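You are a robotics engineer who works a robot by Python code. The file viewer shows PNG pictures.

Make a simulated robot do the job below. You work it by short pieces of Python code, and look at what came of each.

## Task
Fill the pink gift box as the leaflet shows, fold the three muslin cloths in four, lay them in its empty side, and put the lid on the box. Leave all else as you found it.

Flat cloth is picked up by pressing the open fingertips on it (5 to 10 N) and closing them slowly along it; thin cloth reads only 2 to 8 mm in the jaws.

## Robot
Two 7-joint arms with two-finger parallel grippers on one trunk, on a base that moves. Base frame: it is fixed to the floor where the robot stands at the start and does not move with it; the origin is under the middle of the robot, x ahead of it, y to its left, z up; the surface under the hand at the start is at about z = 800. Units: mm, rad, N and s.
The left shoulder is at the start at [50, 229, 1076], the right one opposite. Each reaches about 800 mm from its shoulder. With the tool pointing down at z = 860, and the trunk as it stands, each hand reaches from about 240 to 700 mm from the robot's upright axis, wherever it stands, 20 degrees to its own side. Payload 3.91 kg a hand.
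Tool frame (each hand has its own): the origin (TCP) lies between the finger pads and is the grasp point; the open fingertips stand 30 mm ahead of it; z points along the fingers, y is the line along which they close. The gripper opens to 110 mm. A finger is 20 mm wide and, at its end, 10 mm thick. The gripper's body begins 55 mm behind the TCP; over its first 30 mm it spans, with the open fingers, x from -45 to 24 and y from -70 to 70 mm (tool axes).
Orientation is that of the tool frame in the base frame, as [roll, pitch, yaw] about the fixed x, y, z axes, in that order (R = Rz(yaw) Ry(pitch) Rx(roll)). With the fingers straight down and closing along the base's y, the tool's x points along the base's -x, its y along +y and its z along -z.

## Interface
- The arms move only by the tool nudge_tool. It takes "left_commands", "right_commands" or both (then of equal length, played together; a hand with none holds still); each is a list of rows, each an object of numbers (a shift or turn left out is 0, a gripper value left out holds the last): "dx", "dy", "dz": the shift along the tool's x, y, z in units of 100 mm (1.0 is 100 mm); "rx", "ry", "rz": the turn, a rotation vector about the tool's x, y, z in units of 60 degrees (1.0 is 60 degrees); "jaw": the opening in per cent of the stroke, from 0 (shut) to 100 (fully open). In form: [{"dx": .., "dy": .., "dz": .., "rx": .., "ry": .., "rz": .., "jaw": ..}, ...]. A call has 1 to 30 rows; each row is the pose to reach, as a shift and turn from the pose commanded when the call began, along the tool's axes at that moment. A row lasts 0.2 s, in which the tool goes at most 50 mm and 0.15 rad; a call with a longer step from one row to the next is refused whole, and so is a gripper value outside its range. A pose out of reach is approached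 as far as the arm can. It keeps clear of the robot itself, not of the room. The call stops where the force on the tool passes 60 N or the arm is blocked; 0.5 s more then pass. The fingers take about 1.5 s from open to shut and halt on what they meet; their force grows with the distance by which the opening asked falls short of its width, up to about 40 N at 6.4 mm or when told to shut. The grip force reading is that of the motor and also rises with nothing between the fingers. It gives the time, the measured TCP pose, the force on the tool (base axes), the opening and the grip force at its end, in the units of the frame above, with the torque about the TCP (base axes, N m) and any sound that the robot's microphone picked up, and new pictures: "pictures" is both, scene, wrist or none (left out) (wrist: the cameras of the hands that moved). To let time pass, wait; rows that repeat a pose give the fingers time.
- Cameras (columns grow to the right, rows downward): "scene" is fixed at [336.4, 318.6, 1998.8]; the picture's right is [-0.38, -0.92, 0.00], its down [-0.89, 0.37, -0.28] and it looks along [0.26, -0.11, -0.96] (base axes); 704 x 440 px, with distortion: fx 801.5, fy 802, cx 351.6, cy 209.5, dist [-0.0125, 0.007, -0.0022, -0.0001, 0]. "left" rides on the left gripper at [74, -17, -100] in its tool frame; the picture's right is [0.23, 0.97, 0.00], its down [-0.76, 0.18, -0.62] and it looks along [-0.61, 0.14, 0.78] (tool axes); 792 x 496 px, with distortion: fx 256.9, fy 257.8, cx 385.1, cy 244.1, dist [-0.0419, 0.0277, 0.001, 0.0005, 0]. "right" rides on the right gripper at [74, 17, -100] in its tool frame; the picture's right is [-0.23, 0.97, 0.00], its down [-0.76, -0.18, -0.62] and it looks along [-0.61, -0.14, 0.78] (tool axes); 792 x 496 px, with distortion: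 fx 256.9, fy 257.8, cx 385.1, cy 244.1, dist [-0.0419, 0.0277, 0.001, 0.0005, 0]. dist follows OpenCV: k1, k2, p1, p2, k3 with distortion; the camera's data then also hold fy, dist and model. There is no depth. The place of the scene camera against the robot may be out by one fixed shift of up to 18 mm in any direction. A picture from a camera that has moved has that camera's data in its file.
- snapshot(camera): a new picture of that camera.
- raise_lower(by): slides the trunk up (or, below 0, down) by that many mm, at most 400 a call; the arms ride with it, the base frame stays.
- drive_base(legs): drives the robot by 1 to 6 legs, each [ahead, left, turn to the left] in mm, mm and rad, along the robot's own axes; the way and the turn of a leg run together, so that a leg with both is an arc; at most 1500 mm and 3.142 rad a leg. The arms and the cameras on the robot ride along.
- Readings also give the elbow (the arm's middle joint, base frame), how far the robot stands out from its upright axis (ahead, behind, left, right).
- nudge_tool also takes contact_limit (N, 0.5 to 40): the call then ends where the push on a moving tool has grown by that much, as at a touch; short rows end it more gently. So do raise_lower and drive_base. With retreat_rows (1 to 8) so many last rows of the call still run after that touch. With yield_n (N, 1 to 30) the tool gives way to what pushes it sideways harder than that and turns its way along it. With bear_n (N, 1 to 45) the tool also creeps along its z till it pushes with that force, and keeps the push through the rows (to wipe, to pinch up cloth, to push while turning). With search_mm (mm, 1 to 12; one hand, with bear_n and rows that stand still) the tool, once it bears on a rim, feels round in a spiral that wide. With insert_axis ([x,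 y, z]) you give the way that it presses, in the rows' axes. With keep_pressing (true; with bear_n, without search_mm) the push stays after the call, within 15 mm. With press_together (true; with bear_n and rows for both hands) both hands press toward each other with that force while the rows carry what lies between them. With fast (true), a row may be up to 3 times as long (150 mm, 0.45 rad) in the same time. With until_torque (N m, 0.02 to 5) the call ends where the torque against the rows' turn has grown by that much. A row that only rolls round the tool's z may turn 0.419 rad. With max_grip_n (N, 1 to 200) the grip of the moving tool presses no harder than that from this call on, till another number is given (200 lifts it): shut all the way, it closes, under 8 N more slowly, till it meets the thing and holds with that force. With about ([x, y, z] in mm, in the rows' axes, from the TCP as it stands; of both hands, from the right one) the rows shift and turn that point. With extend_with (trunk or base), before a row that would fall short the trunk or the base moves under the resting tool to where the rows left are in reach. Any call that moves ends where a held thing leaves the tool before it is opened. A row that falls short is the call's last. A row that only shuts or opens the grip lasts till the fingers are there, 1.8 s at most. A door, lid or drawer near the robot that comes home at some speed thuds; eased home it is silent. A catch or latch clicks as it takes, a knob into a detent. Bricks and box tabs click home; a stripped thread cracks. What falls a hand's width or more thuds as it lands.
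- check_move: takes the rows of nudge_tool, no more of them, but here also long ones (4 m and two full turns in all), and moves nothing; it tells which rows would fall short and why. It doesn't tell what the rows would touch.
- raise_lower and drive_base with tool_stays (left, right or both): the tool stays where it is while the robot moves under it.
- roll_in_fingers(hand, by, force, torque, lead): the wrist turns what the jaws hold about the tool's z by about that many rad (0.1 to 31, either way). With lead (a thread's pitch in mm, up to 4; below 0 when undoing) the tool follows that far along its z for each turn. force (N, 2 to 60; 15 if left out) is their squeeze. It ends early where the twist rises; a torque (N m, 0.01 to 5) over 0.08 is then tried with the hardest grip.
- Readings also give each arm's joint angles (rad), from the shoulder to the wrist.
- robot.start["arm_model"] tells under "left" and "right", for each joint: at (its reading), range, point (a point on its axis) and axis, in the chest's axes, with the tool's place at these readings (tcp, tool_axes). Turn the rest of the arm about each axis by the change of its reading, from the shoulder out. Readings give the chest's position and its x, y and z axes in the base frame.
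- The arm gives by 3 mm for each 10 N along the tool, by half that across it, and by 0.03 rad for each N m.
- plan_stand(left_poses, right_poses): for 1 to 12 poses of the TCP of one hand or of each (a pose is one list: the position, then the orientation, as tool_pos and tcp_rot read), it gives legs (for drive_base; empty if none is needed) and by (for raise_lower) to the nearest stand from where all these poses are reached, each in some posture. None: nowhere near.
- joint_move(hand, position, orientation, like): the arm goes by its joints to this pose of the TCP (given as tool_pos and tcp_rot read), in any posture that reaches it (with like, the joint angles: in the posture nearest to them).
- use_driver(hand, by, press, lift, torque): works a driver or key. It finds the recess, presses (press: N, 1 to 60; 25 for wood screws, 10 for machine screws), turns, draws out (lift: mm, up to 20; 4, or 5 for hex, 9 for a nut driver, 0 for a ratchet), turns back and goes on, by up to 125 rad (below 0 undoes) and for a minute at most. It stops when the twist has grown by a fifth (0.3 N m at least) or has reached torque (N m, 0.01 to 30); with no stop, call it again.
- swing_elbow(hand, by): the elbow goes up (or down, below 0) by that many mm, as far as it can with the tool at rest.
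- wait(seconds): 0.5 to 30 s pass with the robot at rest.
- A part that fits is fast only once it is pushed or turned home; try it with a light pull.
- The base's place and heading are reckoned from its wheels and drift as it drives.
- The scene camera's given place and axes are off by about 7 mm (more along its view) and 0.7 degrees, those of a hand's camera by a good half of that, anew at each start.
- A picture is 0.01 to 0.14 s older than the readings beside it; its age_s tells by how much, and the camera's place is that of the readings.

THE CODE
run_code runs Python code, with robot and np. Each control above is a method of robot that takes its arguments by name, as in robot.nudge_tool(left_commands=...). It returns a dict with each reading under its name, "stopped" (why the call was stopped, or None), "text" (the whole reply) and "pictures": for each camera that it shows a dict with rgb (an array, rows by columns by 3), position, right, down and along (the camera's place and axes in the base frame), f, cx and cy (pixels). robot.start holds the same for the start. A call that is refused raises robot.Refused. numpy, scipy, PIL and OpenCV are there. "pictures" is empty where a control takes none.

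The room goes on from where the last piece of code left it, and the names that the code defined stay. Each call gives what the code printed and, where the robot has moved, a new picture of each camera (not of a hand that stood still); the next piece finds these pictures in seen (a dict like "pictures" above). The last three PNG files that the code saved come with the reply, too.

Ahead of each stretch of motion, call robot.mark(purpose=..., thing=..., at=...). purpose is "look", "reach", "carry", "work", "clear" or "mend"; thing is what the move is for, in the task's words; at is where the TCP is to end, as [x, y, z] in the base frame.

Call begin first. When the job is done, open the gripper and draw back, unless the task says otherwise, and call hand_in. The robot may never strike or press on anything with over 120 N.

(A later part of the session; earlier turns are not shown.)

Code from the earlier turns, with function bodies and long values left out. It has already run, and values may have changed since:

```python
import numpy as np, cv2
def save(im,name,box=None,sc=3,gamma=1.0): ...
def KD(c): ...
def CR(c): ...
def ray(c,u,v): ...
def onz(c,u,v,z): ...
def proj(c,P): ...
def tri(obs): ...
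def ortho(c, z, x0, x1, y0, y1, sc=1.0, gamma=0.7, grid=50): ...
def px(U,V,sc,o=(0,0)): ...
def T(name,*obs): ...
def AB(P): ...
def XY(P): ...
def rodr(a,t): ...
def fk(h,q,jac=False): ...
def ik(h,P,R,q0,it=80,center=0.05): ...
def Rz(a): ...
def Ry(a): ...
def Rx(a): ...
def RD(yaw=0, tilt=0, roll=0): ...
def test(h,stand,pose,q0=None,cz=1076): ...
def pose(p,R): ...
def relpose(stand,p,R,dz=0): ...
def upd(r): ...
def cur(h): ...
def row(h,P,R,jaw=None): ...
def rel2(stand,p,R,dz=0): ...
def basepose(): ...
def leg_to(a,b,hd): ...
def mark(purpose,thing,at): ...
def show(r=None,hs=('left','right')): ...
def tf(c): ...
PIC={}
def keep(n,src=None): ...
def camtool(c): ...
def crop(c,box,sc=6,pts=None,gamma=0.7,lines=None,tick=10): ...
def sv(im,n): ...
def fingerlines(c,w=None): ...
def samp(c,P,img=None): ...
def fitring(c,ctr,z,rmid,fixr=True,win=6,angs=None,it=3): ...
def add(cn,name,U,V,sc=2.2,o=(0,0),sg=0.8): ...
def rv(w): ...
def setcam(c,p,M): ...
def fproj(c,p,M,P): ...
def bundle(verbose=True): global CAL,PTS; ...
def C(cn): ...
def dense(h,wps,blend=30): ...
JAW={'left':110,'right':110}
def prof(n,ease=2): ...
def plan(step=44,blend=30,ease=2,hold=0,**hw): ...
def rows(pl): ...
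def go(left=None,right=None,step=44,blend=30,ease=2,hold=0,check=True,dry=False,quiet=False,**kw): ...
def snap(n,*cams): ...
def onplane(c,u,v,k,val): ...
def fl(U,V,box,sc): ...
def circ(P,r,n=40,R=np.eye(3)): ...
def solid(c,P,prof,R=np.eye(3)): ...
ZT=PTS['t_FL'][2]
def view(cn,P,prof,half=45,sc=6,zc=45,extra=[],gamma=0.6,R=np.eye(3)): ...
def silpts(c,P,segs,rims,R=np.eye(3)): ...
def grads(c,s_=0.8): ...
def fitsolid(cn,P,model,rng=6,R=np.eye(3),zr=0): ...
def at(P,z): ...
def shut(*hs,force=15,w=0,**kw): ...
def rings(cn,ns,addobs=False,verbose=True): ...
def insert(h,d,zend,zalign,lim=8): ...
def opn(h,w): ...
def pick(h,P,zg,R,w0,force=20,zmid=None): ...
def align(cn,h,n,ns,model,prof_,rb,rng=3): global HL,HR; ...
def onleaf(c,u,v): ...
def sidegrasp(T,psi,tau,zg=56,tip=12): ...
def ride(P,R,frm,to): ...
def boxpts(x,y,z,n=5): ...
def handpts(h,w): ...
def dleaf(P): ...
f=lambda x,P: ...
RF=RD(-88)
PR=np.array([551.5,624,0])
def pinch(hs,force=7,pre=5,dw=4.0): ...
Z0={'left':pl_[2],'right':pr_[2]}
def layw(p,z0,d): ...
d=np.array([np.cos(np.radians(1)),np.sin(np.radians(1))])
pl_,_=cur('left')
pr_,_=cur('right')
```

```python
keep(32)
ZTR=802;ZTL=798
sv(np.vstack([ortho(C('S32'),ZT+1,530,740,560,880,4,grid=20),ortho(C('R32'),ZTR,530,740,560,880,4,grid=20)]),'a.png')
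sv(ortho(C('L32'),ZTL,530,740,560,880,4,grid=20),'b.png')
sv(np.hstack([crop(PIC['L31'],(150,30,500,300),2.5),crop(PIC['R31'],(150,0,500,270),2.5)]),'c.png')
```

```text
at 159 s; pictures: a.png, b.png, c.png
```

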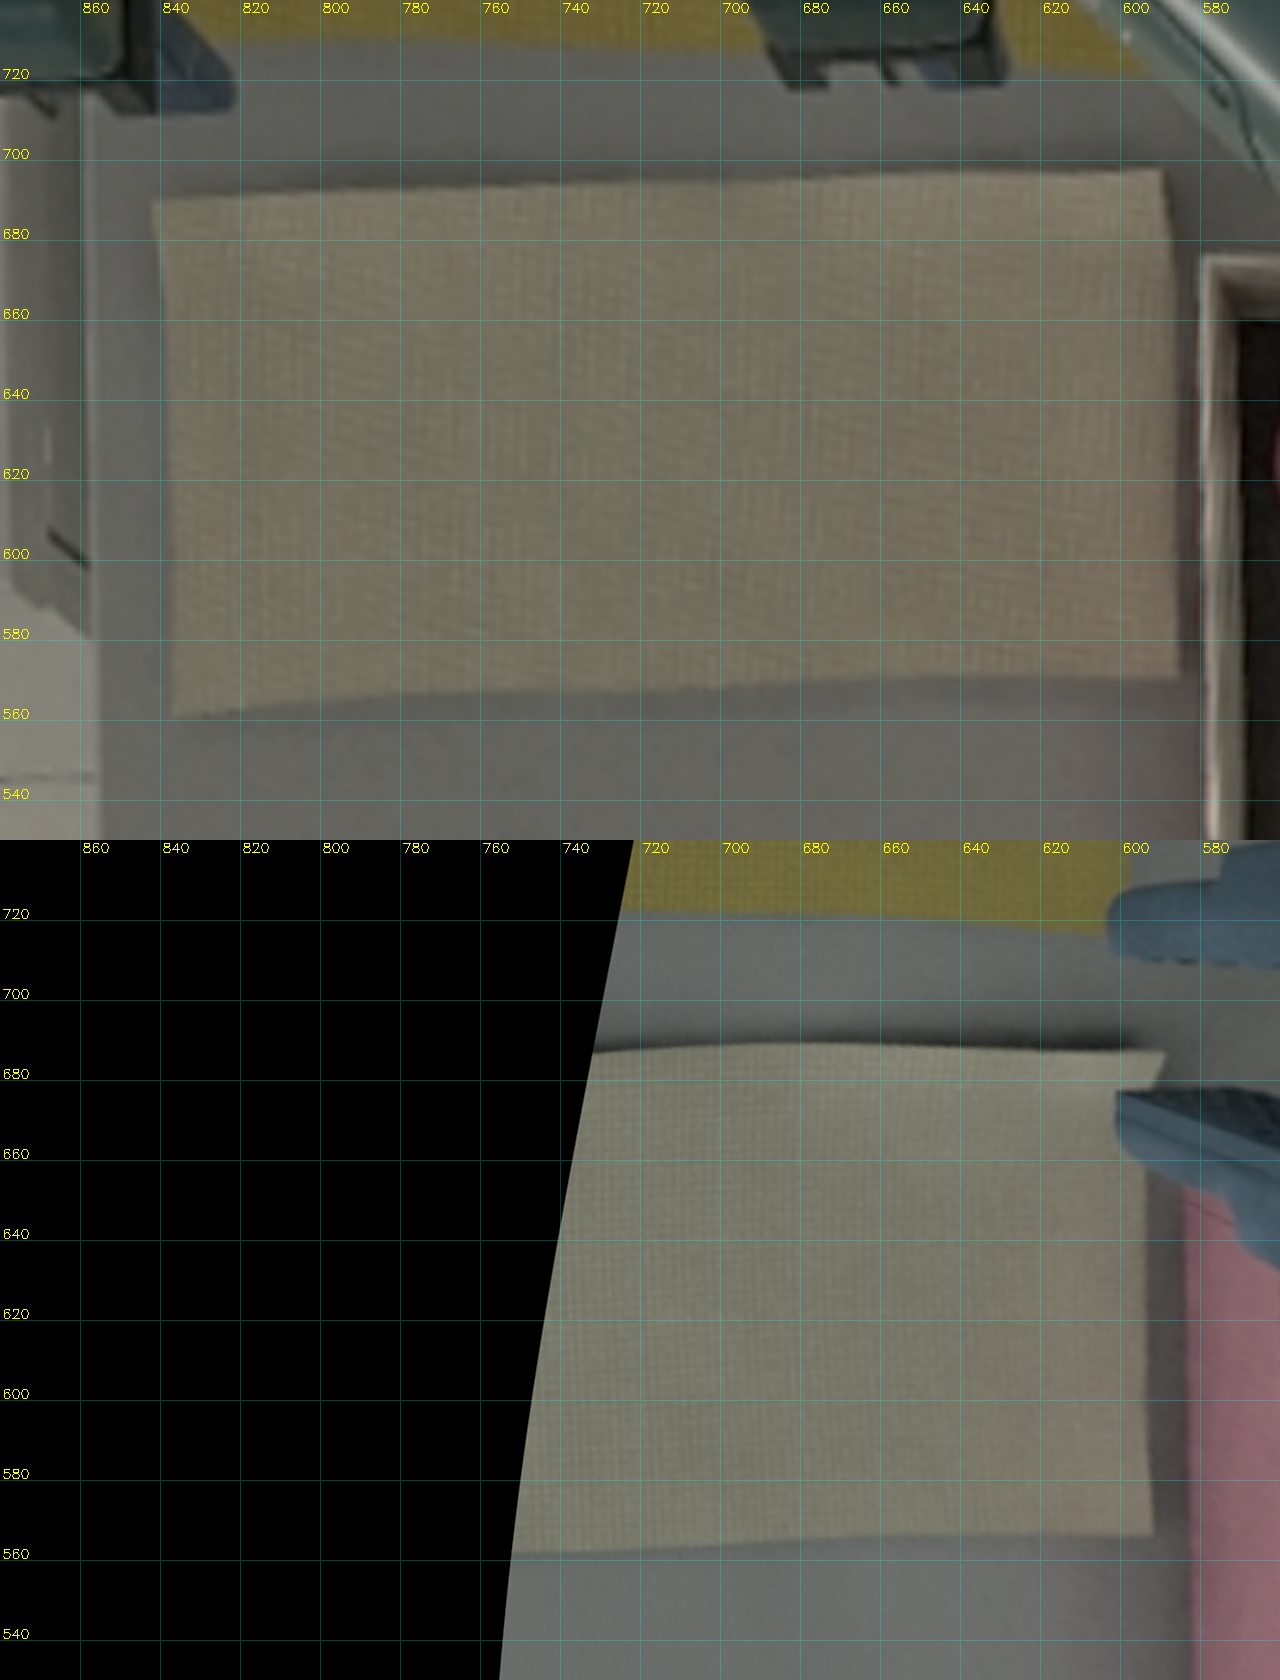

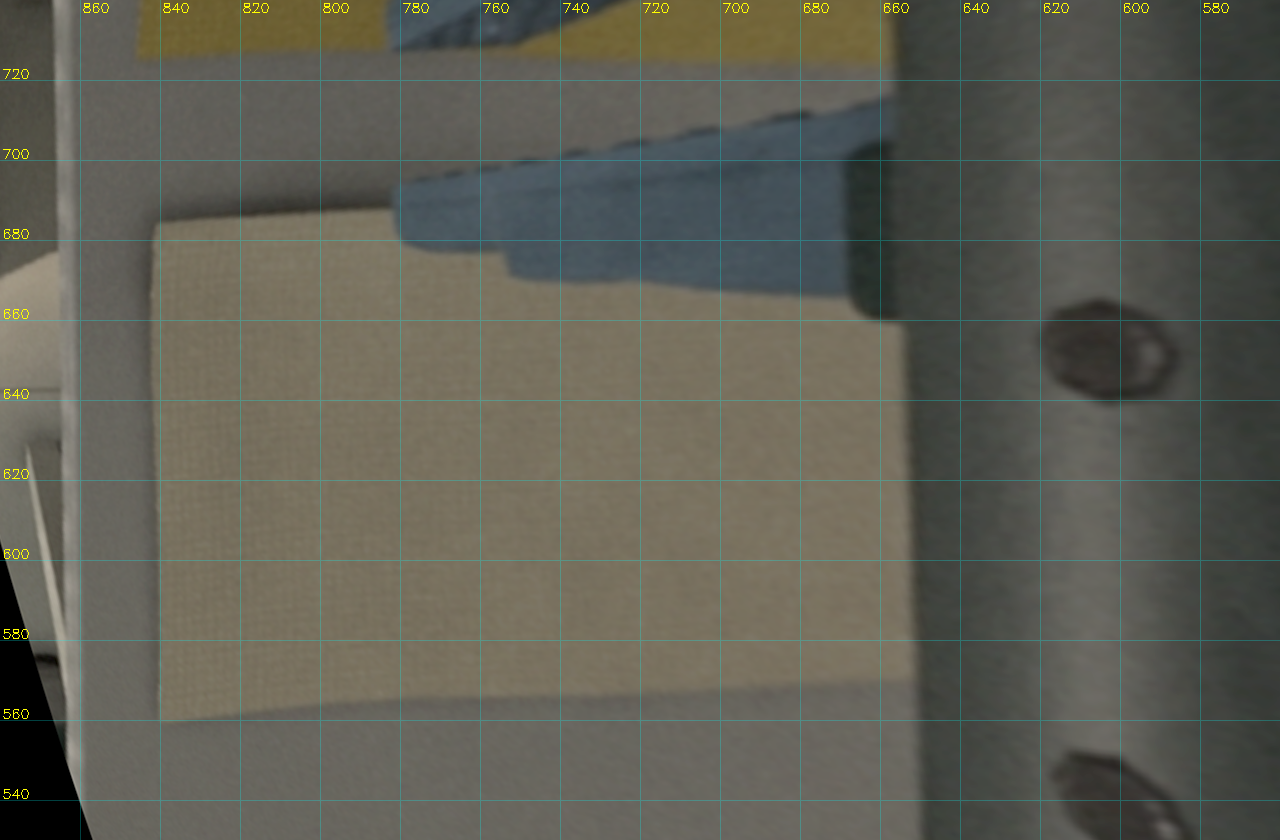

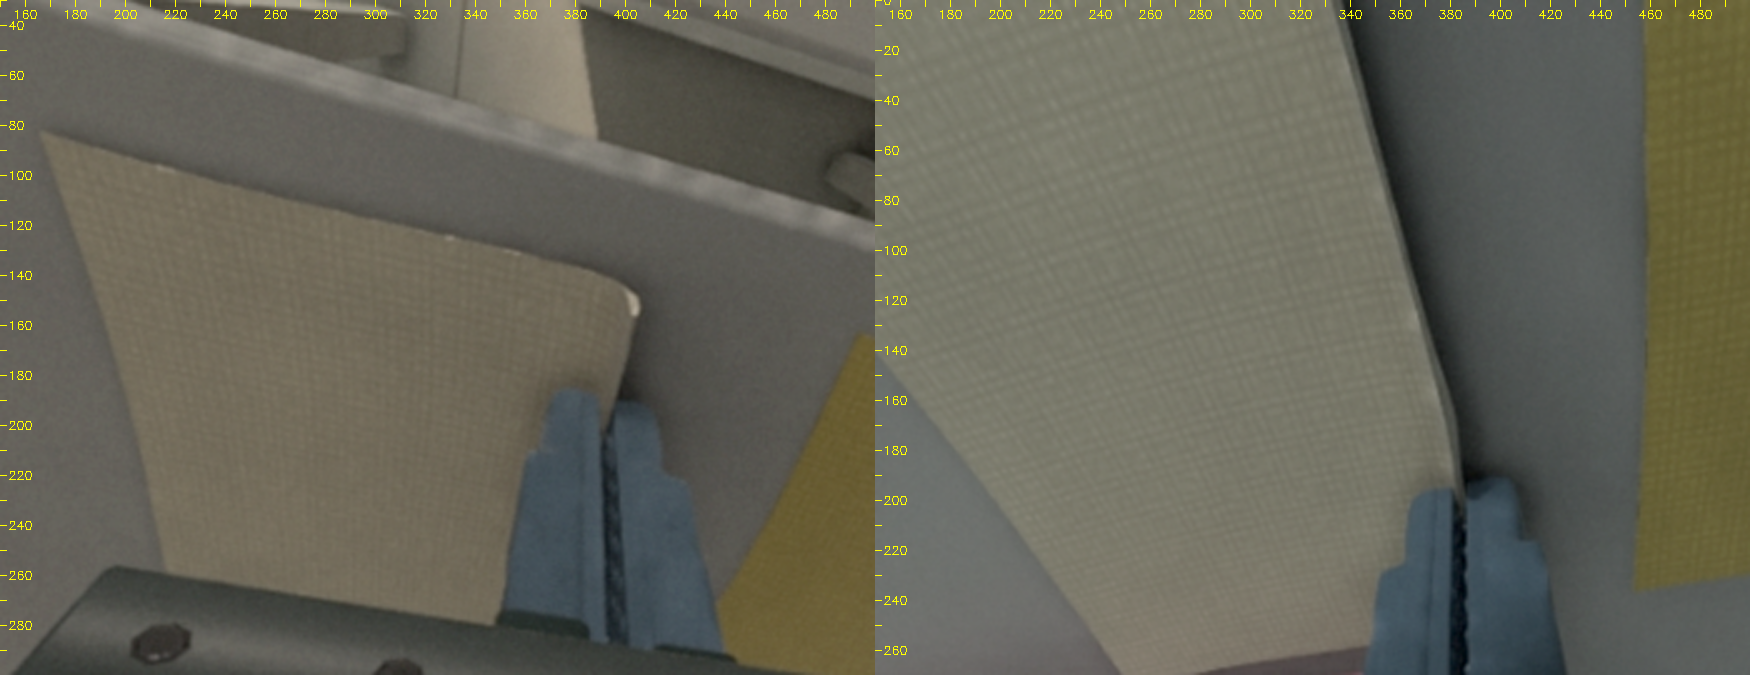

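```python
R2_=RD(1.5);PQ=np.array([624,718.5,0])
mark('reach','beige muslin cloth',at(PQ,843))
r=go(right=[(at(PQ+[10,-10,0],890),R2_,48),(at(PQ,843),R2_)],left=[((660,930,930),RF,30),((640,980,930),RF)],step=44,blend=22,ease=2)
snap(33,'right')
sv(ortho(C('R33'),ZTR,530,740,560,880,4,grid=20),'a.png')
```

```text
stopped: None | t 162.8 {}
left [640.5 980.  931. ] z [0.002, 0.002, -1.0] yaw -87.9 F [ 0.  -0.4 -0.2] w 29.6 g 0.0 q [ 95.  49. -89.  87.  93. -95. -50.] elb [ 391.7 1146.1 1094.1]
right [624.3 718.7 842.2] z [-0.002, 0.002, -1.0] yaw 1.4 F [-0.2  0.  -0.3] w 47.6 g 0.0 q [  90.    6.  -98.   73.  -87.   82. -115.] elb [ 489.2  452.5 1072.8]
NOTE ["left joints allow a turn about the tool's z of: [2.094, -3.84]", "right joints allow a turn about the tool's z of: [5.061, -0.873]"]
at 163 s; pictures: scene, right, left, a.png
```

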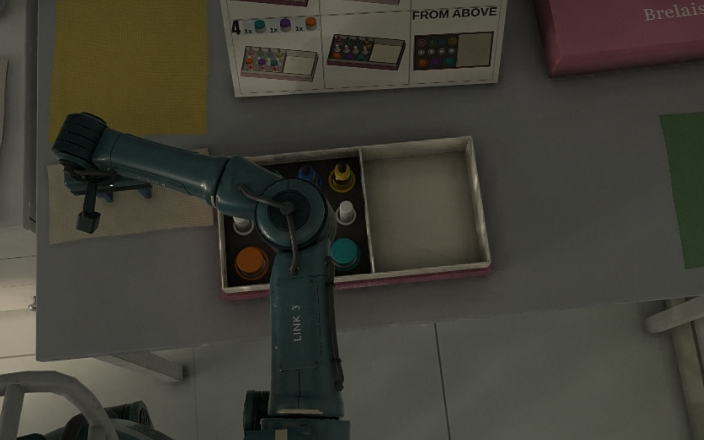

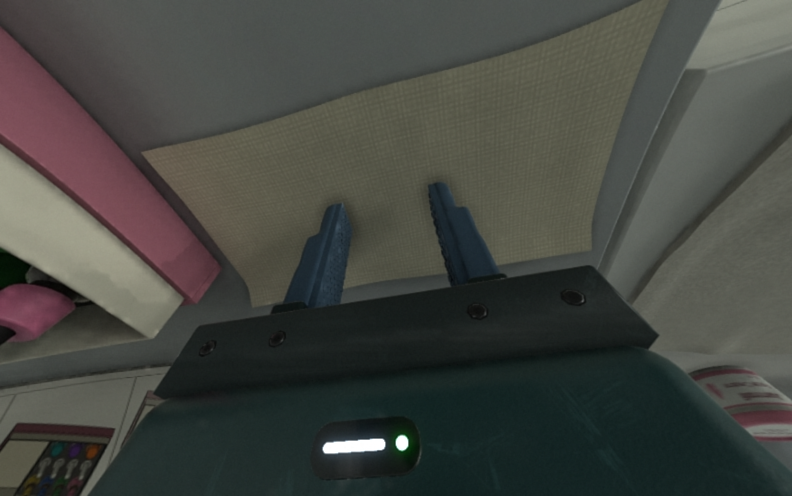

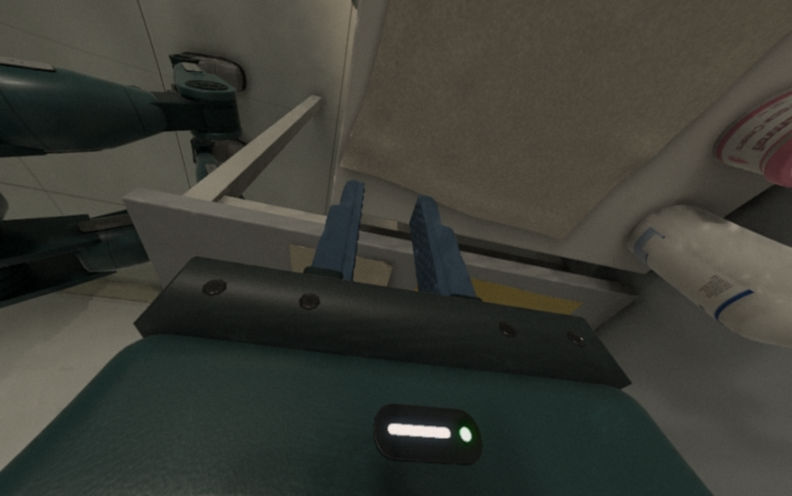

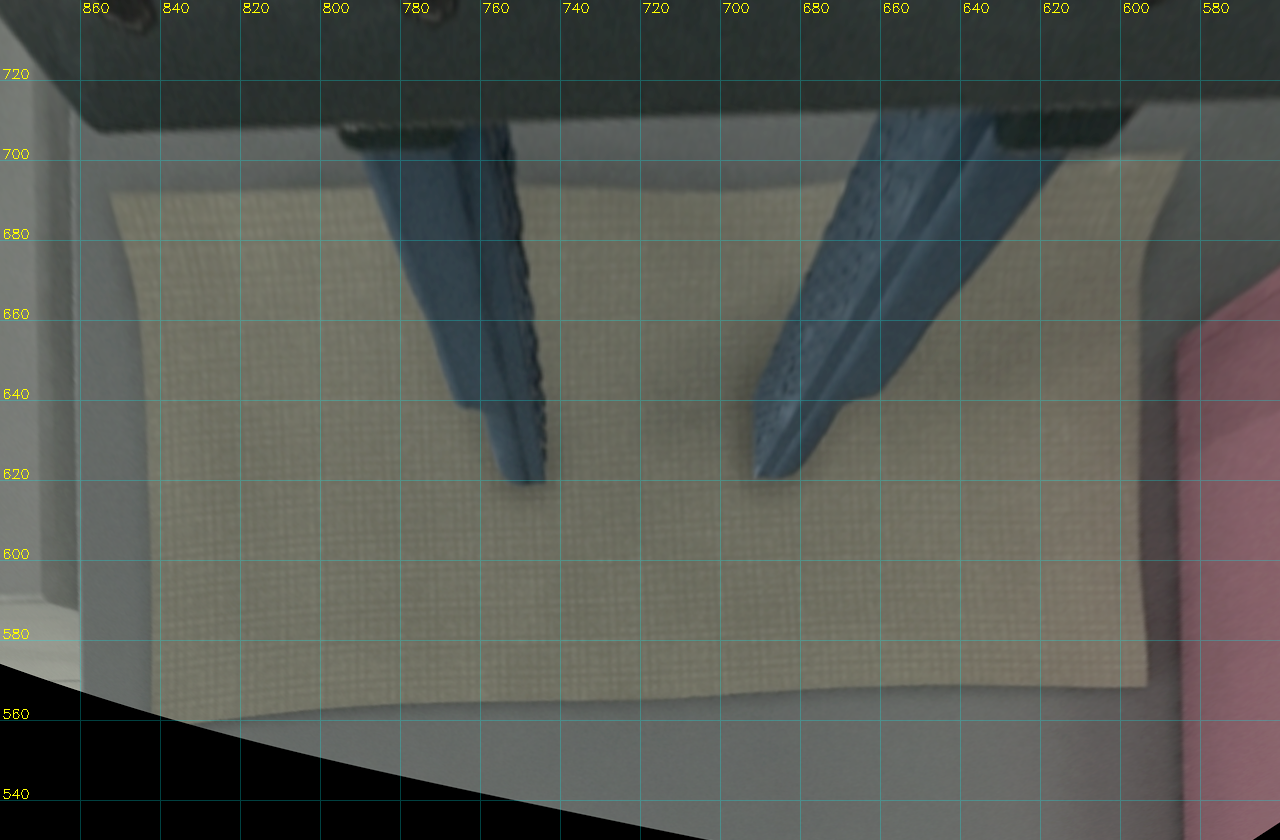

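```python
mark('work','beige muslin cloth',at(PQ,834))
r=pinch(['right'],force=8,pre=6)
```

```text
stopped: None | t 166.9 {}
right [624.5 719.2 834. ] z [0.004, 0.006, -1.0] yaw 1.6 F [-0.4  1.6  7.2] w 8.6 g 32.6 q [  89.    6.  -99.   73.  -88.   81. -115.] elb [ 489.   453.5 1068.2]
[]
at 167 s; pictures: scene, right
```

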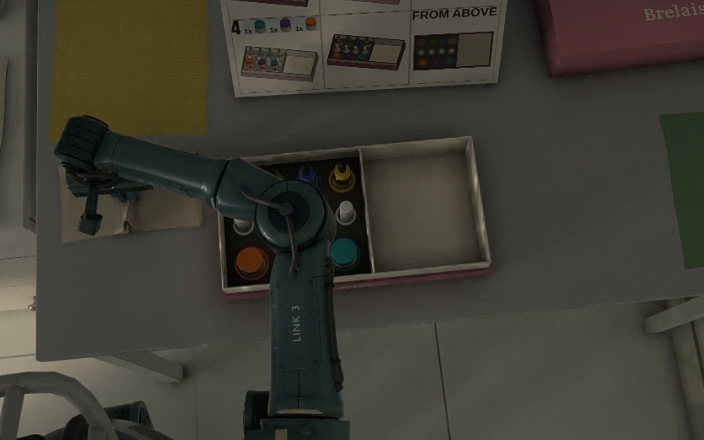

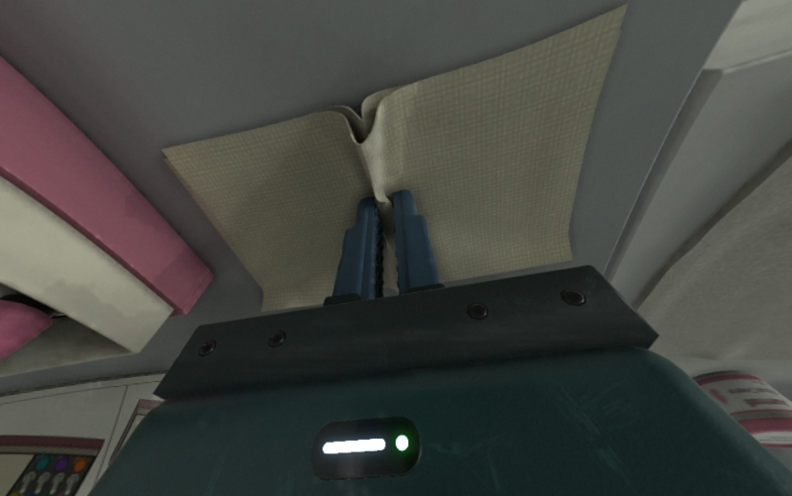

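```python
keep(34)
pr_,Rr=cur('right');Z0['right']=pr_[2]
mark('work','beige muslin cloth',pr_+[0,0,130])
r=go(right=[(pr_+[0,0,130],R2_)],step=18,ease=2)
snap(35,'left','right','scene')
sv(np.hstack([crop(PIC['R35'],(250,30,520,300),3),crop(PIC['L35'],(200,130,470,400),3,gamma=0.55)]),'a.png')
sv(crop(PIC['S35'],(20,100,220,280),5),'b.png')
```

```text
stopped: None | t 169.3 {}
right [624.2 718.6 959.3] z [0.0, -0.0, -1.0] yaw 1.6 F [-0.3  0.6 -0.3] w 8.6 g 32.0 q [ 100.    6.  -91.   72.  -80.   93. -116.] elb [ 483.9  452.9 1130.1]
NOTE ["right joints allow a turn about the tool's z of: [5.411, -0.873]"]
at 170 s; pictures: scene, right, a.png, b.png
```

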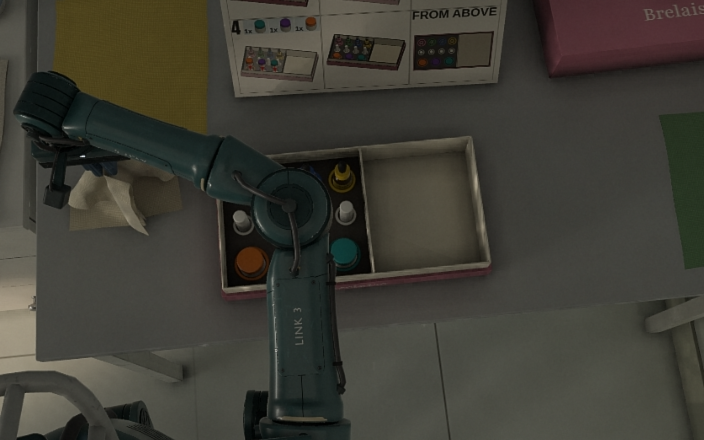

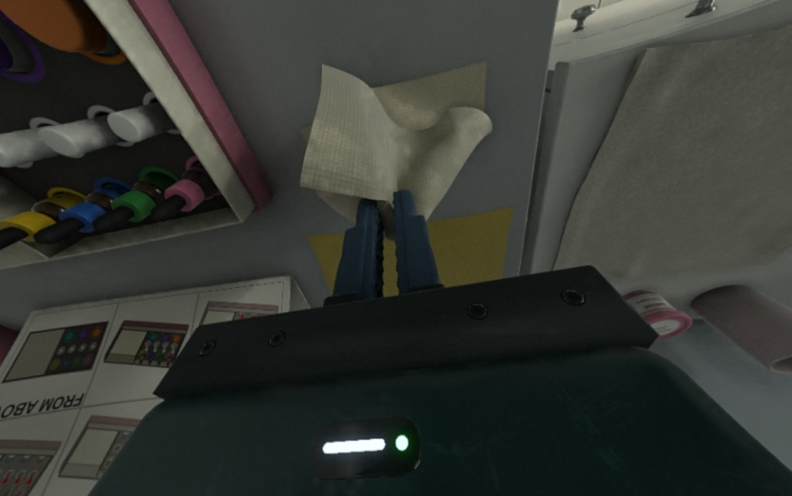

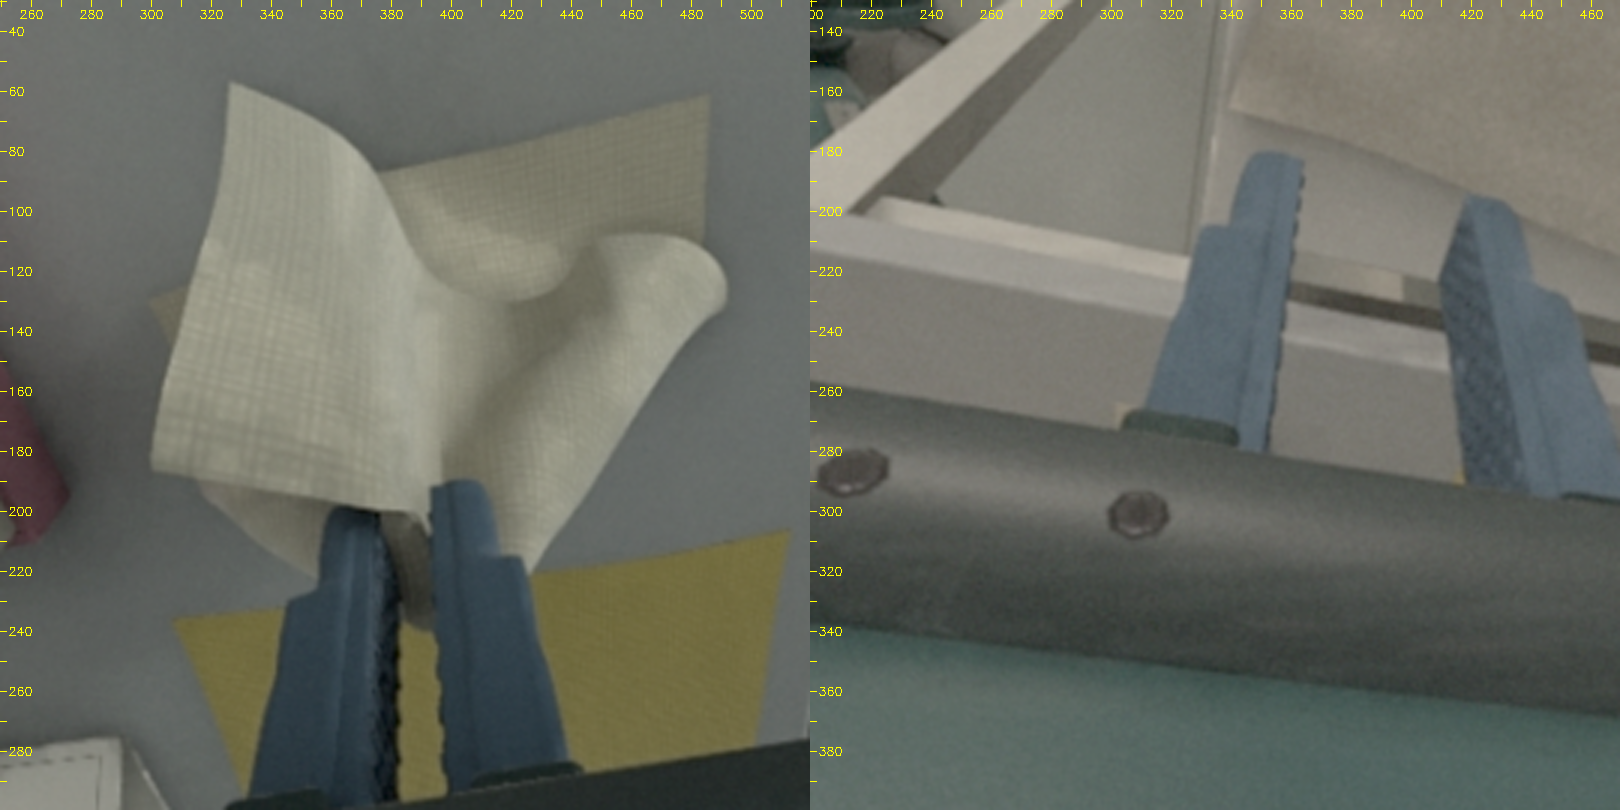

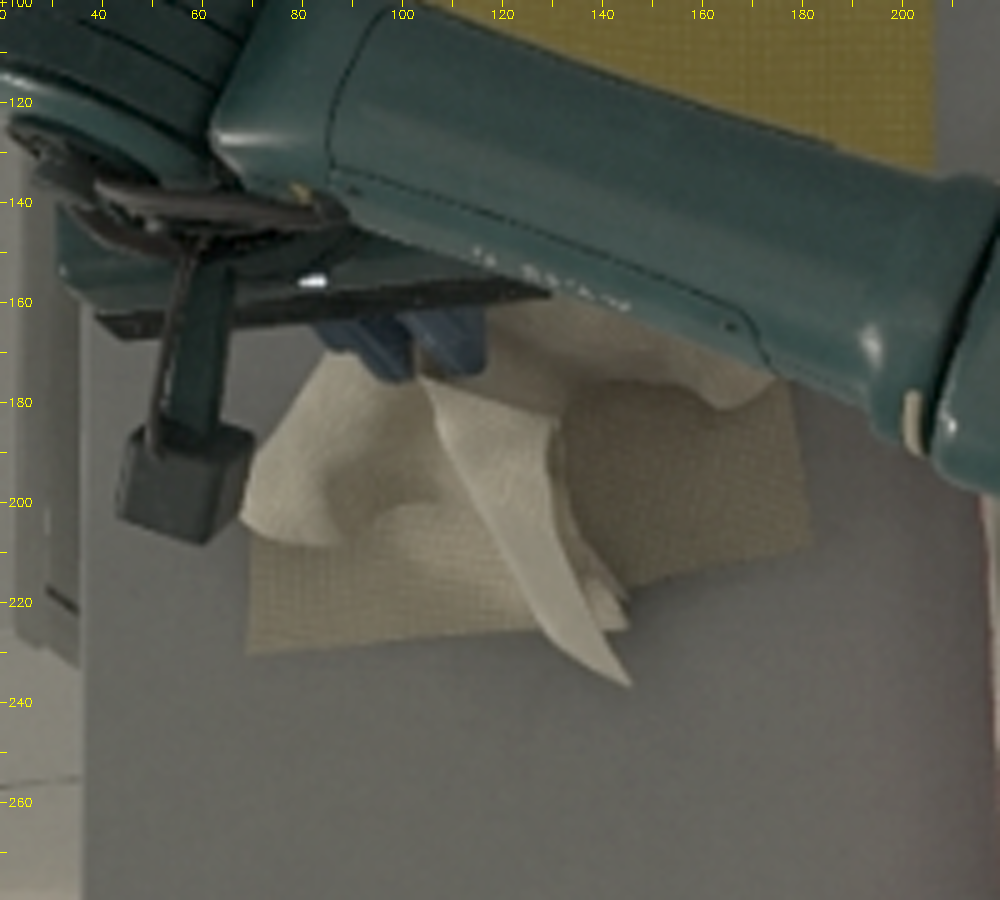

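```python
sv(np.hstack([crop(PIC['R34'],(310,70,450,310),5,gamma=0.6),crop(PIC['R29'],(310,70,450,310),5,gamma=0.6)]),'a.png')
sv(np.hstack([crop(PIC['R35'],(345,170,435,270),9,gamma=0.5),crop(PIC['S34'],(80,150,170,250),9,gamma=0.6)]),'b.png')
sv(np.vstack([ortho(C('S35'),ZT+1,520,760,560,880,3,grid=20),ortho(C('R35'),ZTR,520,760,560,880,3,grid=20)]),'c.png')
```

```text
at 170 s; pictures: a.png, b.png, c.png
```

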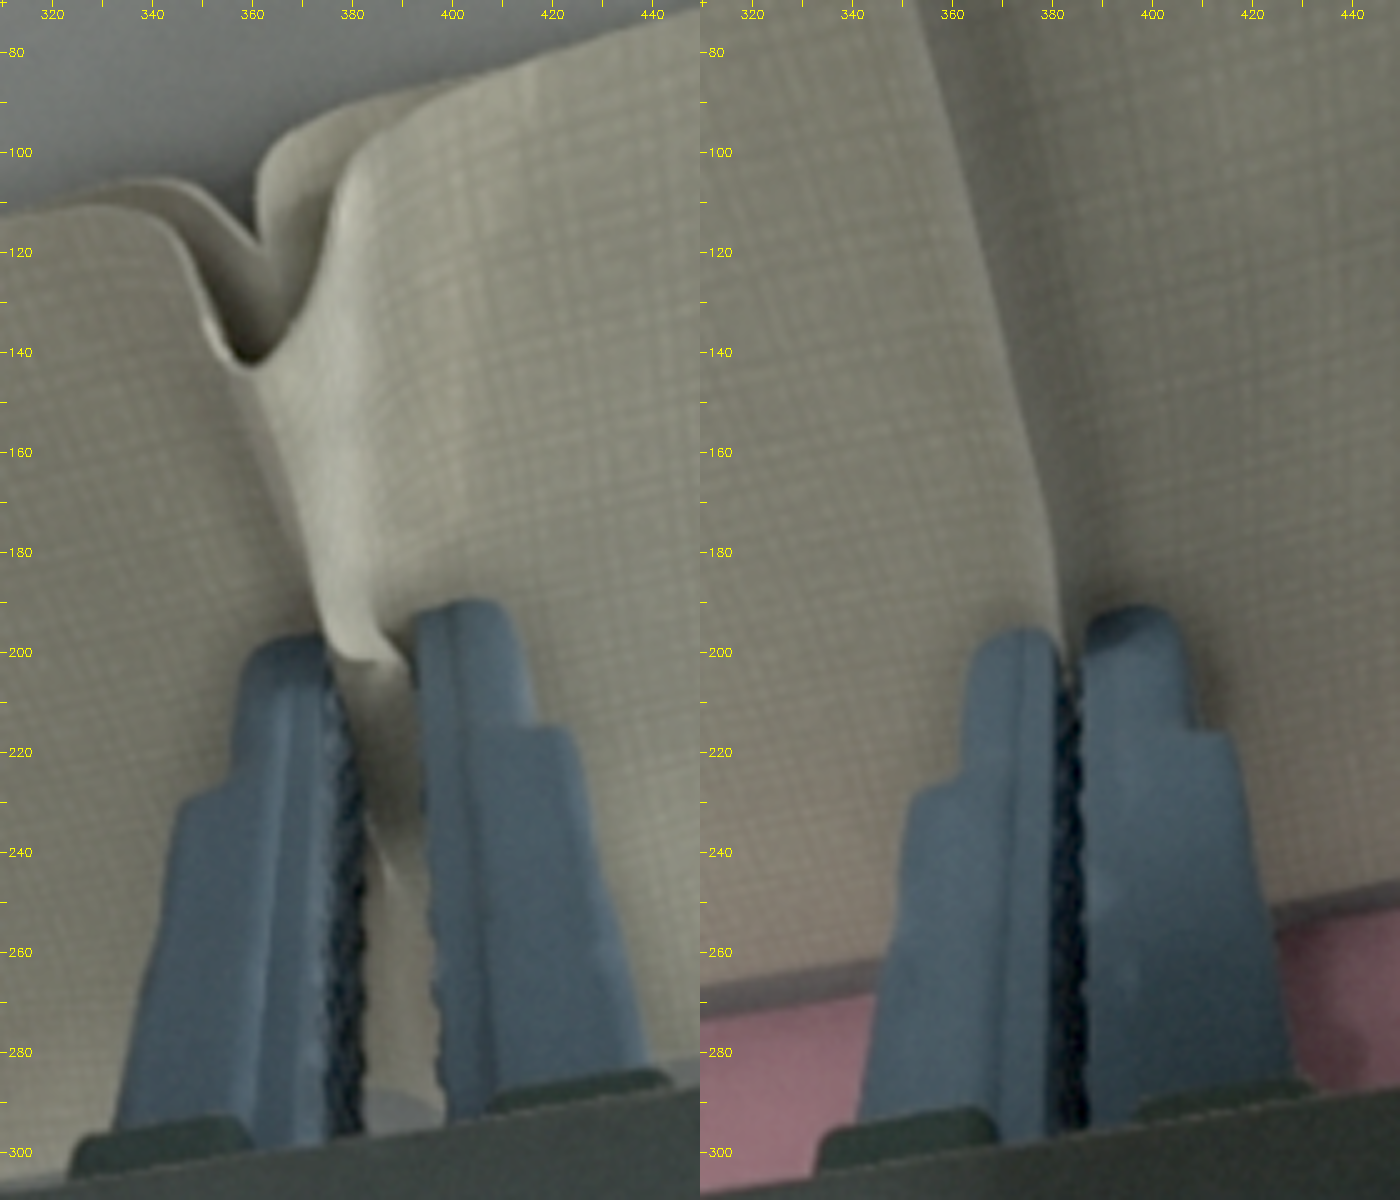

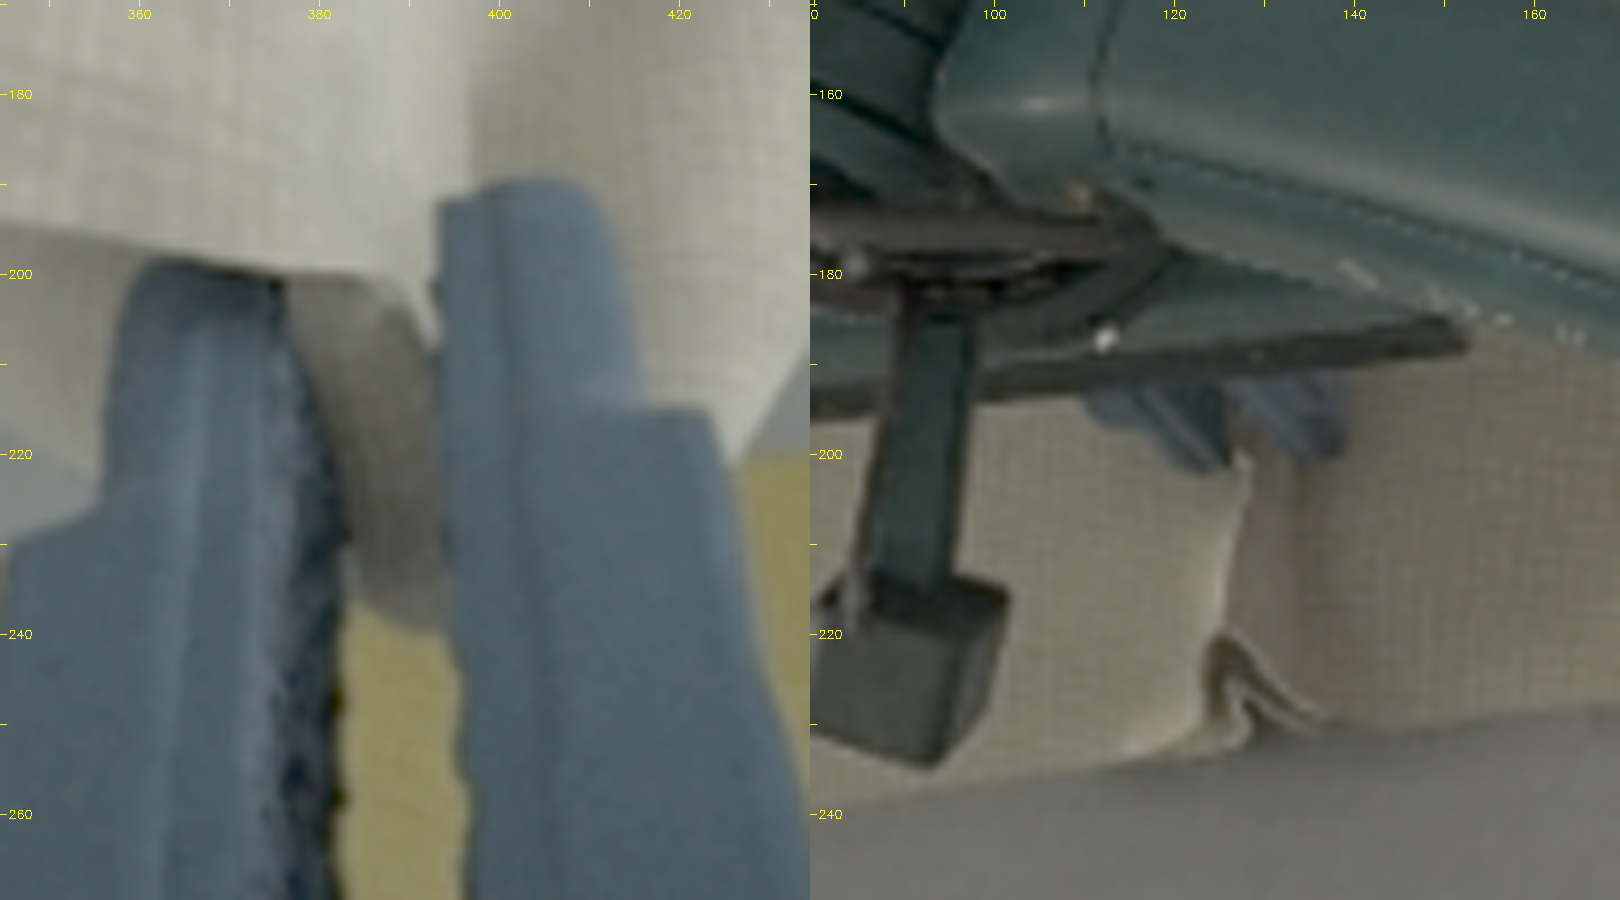

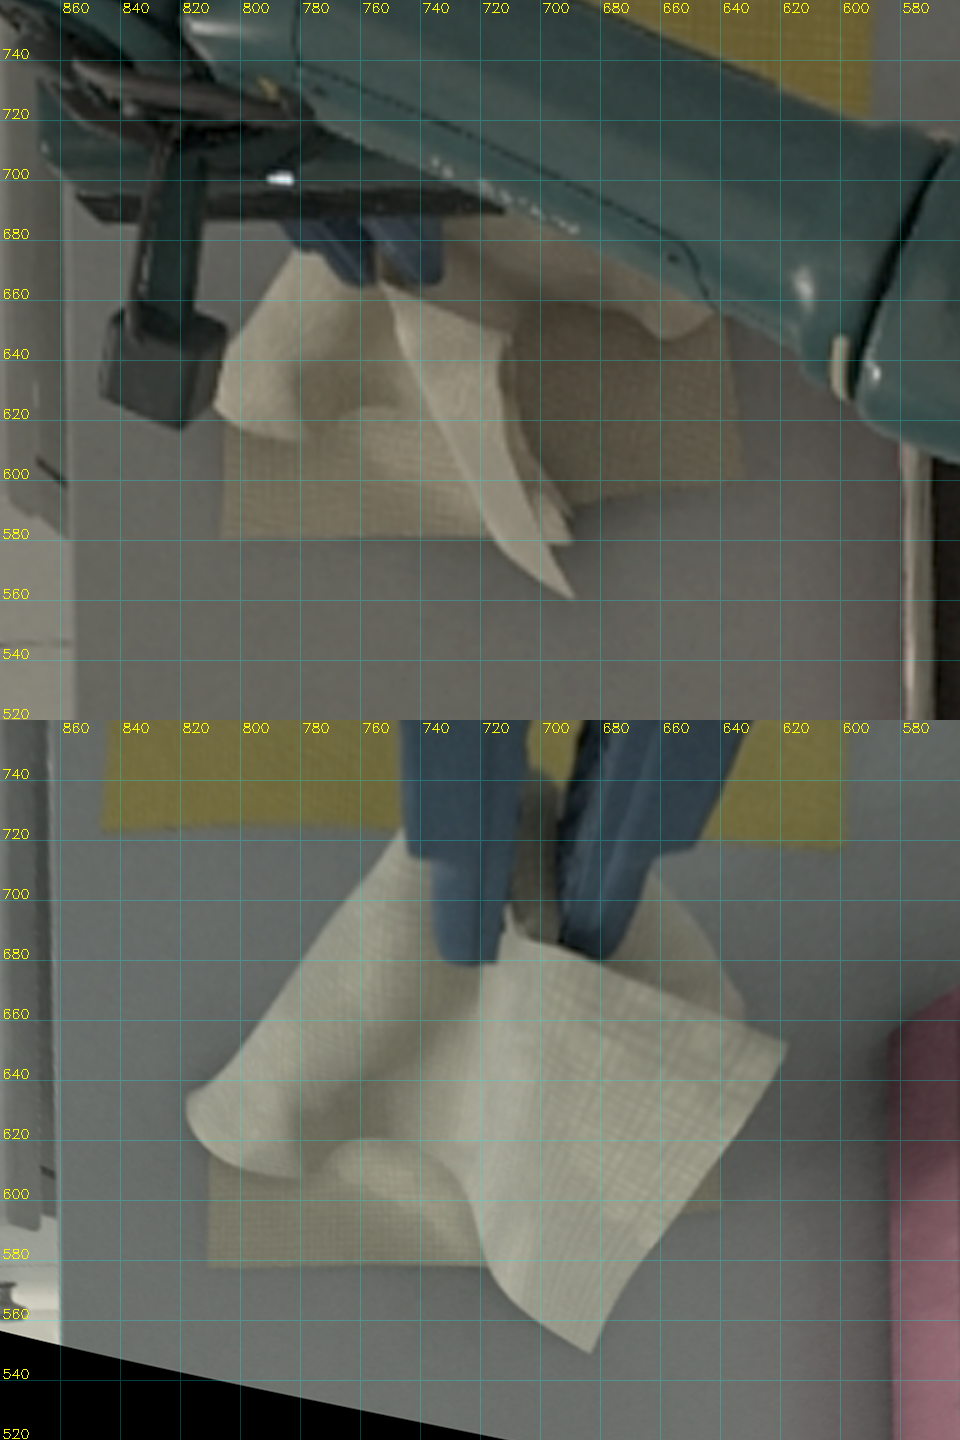

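```python
mark('mend','beige muslin cloth',(722,719,862))
r=go(right=[((680,719,935),R2_),((722,719,862),R2_)],step=18,blend=15,quiet=True)
opn('right',40)
r=go(right=[((730,715,915),R2_),((640,600,975),RD(-45))],step=36,blend=20)
snap(36,'scene','right')
sv(np.vstack([ortho(C('S36'),ZT+1,520,820,560,880,2.6,grid=20),ortho(C('R36'),ZTR,520,820,560,880,2.6,grid=20)]),'c.png')
```

```text
NOTE ["right joints allow a turn about the tool's z of: [5.411, -0.524]"]
stopped: None | t 176.0 {}
right [640.6 599.8 973.9] z [0.003, 0.004, -1.0] yaw -45.2 F [-0.1  0.4 -0.3] w 39.5 g 0.1 q [103.  25. -94.  82. -78.  93. -77.] elb [ 463.1  357.2 1141. ]
NOTE ["right joints allow a turn about the tool's z of: [4.712, -1.571]"]
at 176 s; pictures: scene, right, c.png
```

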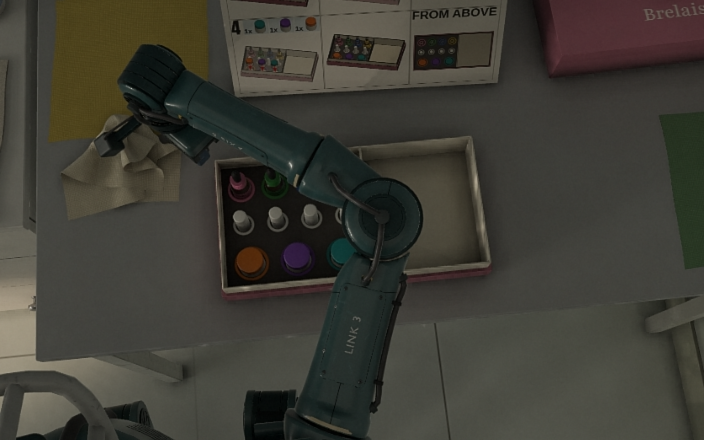

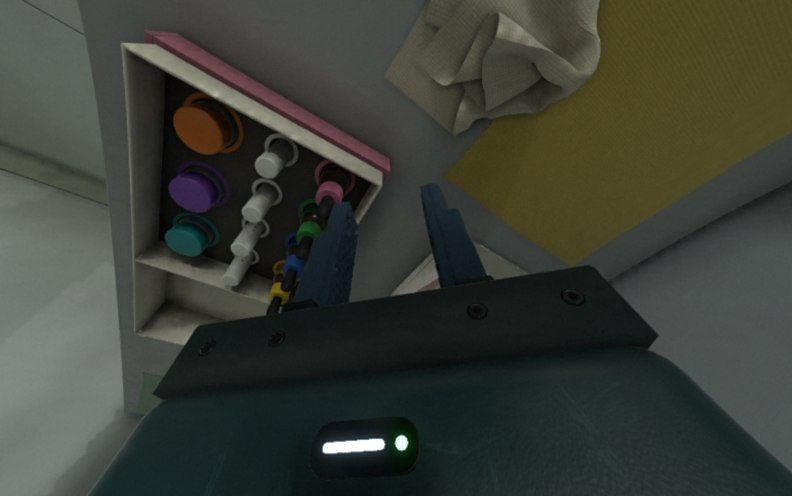

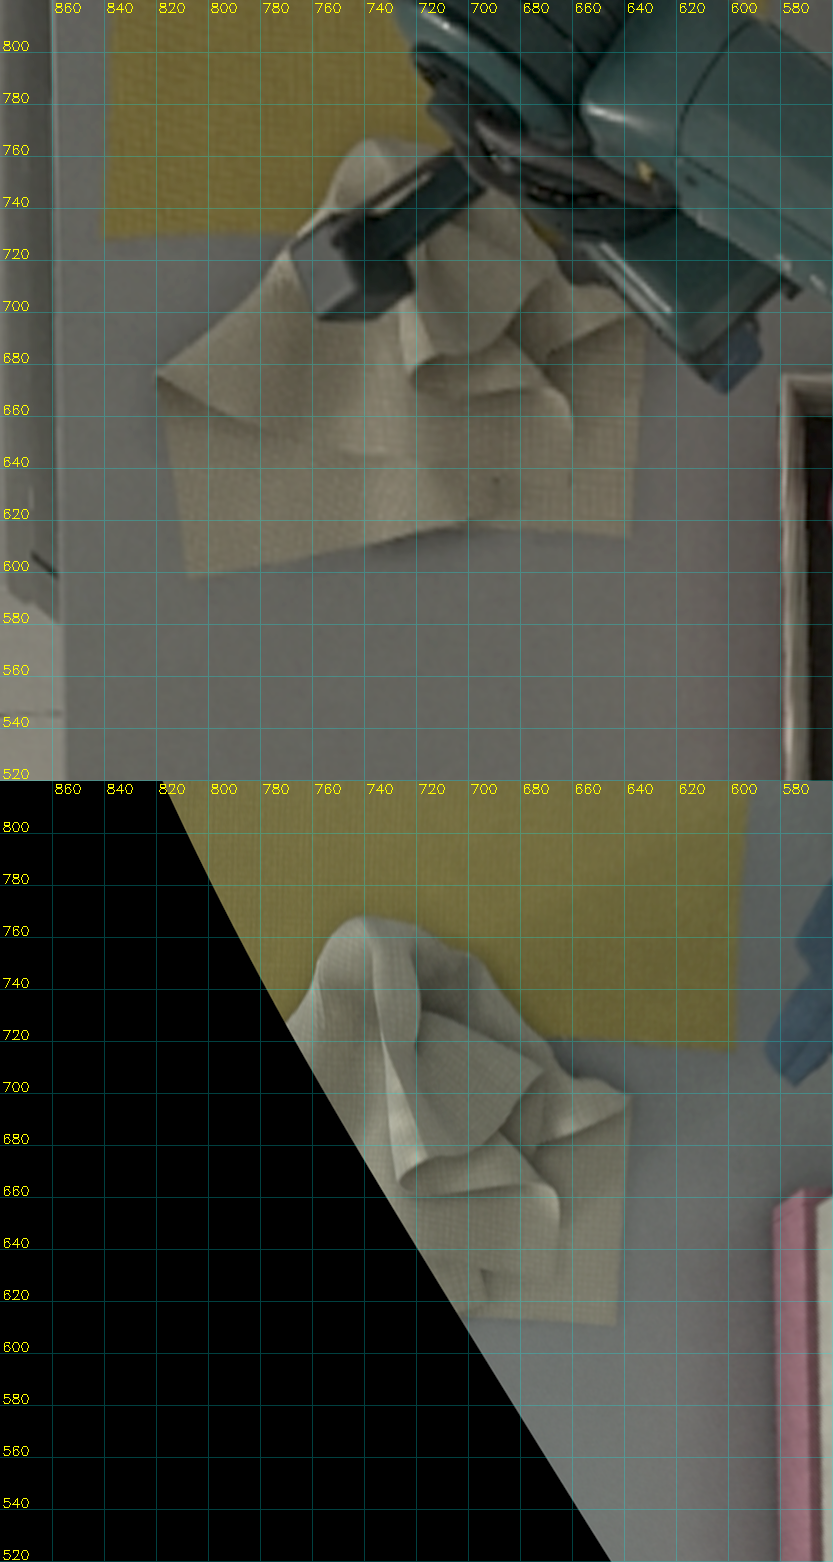

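```python
PR=np.array([639,652,0]);PL=np.array([626,804,0]);RRr=RD(-95);RLl=RD(-82)
wr=[(at(PR+[0,-5,0],900),RRr,32),(at(PR,839),RRr)];wl=[(at(PL+[0,25,0],900),RLl,30),(at(PL,835),RLl)]
go(right=wr,left=wl,step=36,blend=20,ease=3,dry=True)
from scipy.spatial import cKDTree
A_=handpts('right',32)@RRr.T+at(PR,839);B_=handpts('left',30)@RLl.T+at(PL,835);print(cKDTree(A_).query(B_)[0].min())
```

```text
13 rows: every row is in reach
11.893961237596354
at 176 s; pictures: scene
```

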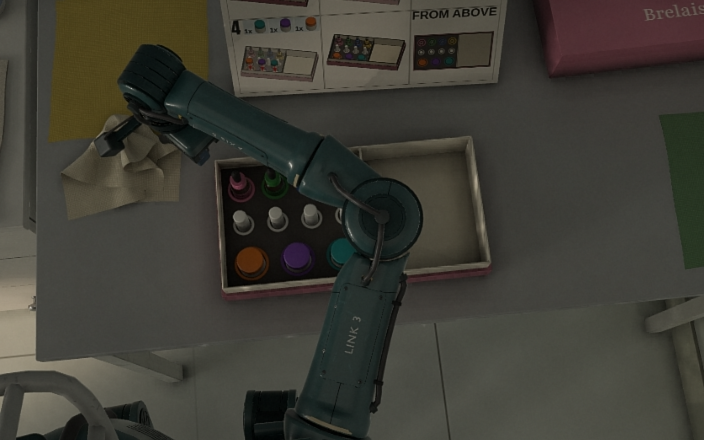

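```python
mark('mend','beige muslin cloth',at(PR,839))
r=go(right=wr,left=wl,step=36,blend=20,ease=3)
snap(37,'right','left')
def padlines(c,z):
    p,R=c['tool'];w=c['w'];out=[]
    for sg in(1,-1):
        q=np.array([(10,sg*w/2,30),(-10,sg*w/2,30),(-10,sg*(w/2+10),30),(10,sg*(w/2+10),30),(10,sg*w/2,30)])@R.T+p;q[:,2]=z;out.append(q)
    return out
def orthop(cn,z,a0,a1,b0,b1,sc=4,grid=20,gamma=0.7,extra=[]):
    c=C(cn);o=ortho(c,z,a0,a1,b0,b1,sc,gamma=gamma,grid=grid)
    for q in (padlines(c,z) if cn[0]!='S' else [])+extra:
        cv2.polylines(o,[np.int32(np.stack([(b1-q[:,1])*sc,(a1-q[:,0])*sc],1).round())],False,(255,40,40),1,cv2.LINE_AA)
    return o
sv(np.hstack([orthop('L37',ZTL,570,720,740,860,6),orthop('R37',ZTR,570,720,610,730,6)]),'a.png')
```

```text
stopped: None | t 179.0 {}
left [624.7 803.6 834.8] z [0.001, 0.004, -1.0] yaw -82.0 F [ 0.4 -0.5 -0.2] w 29.6 g 0.1 q [ 87.  27. -94.  87.  87. -84. -22.] elb [ 458.1 1051.  1057.2]
right [638.2 651.9 840.1] z [-0.007, -0.001, -1.0] yaw -94.8 F [ 0.  -0.1  0.2] w 33.5 g 0.0 q [  92.   16. -102.   78.  -85.   80.  -23.] elb [ 482.5  401.4 1084.1]
NOTE ["left joints allow a turn about the tool's z of: [2.618, -3.316]", "right joints allow a turn about the tool's z of: [3.665, -2.443]"]
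at 179 s; pictures: scene, right, left, a.png
```

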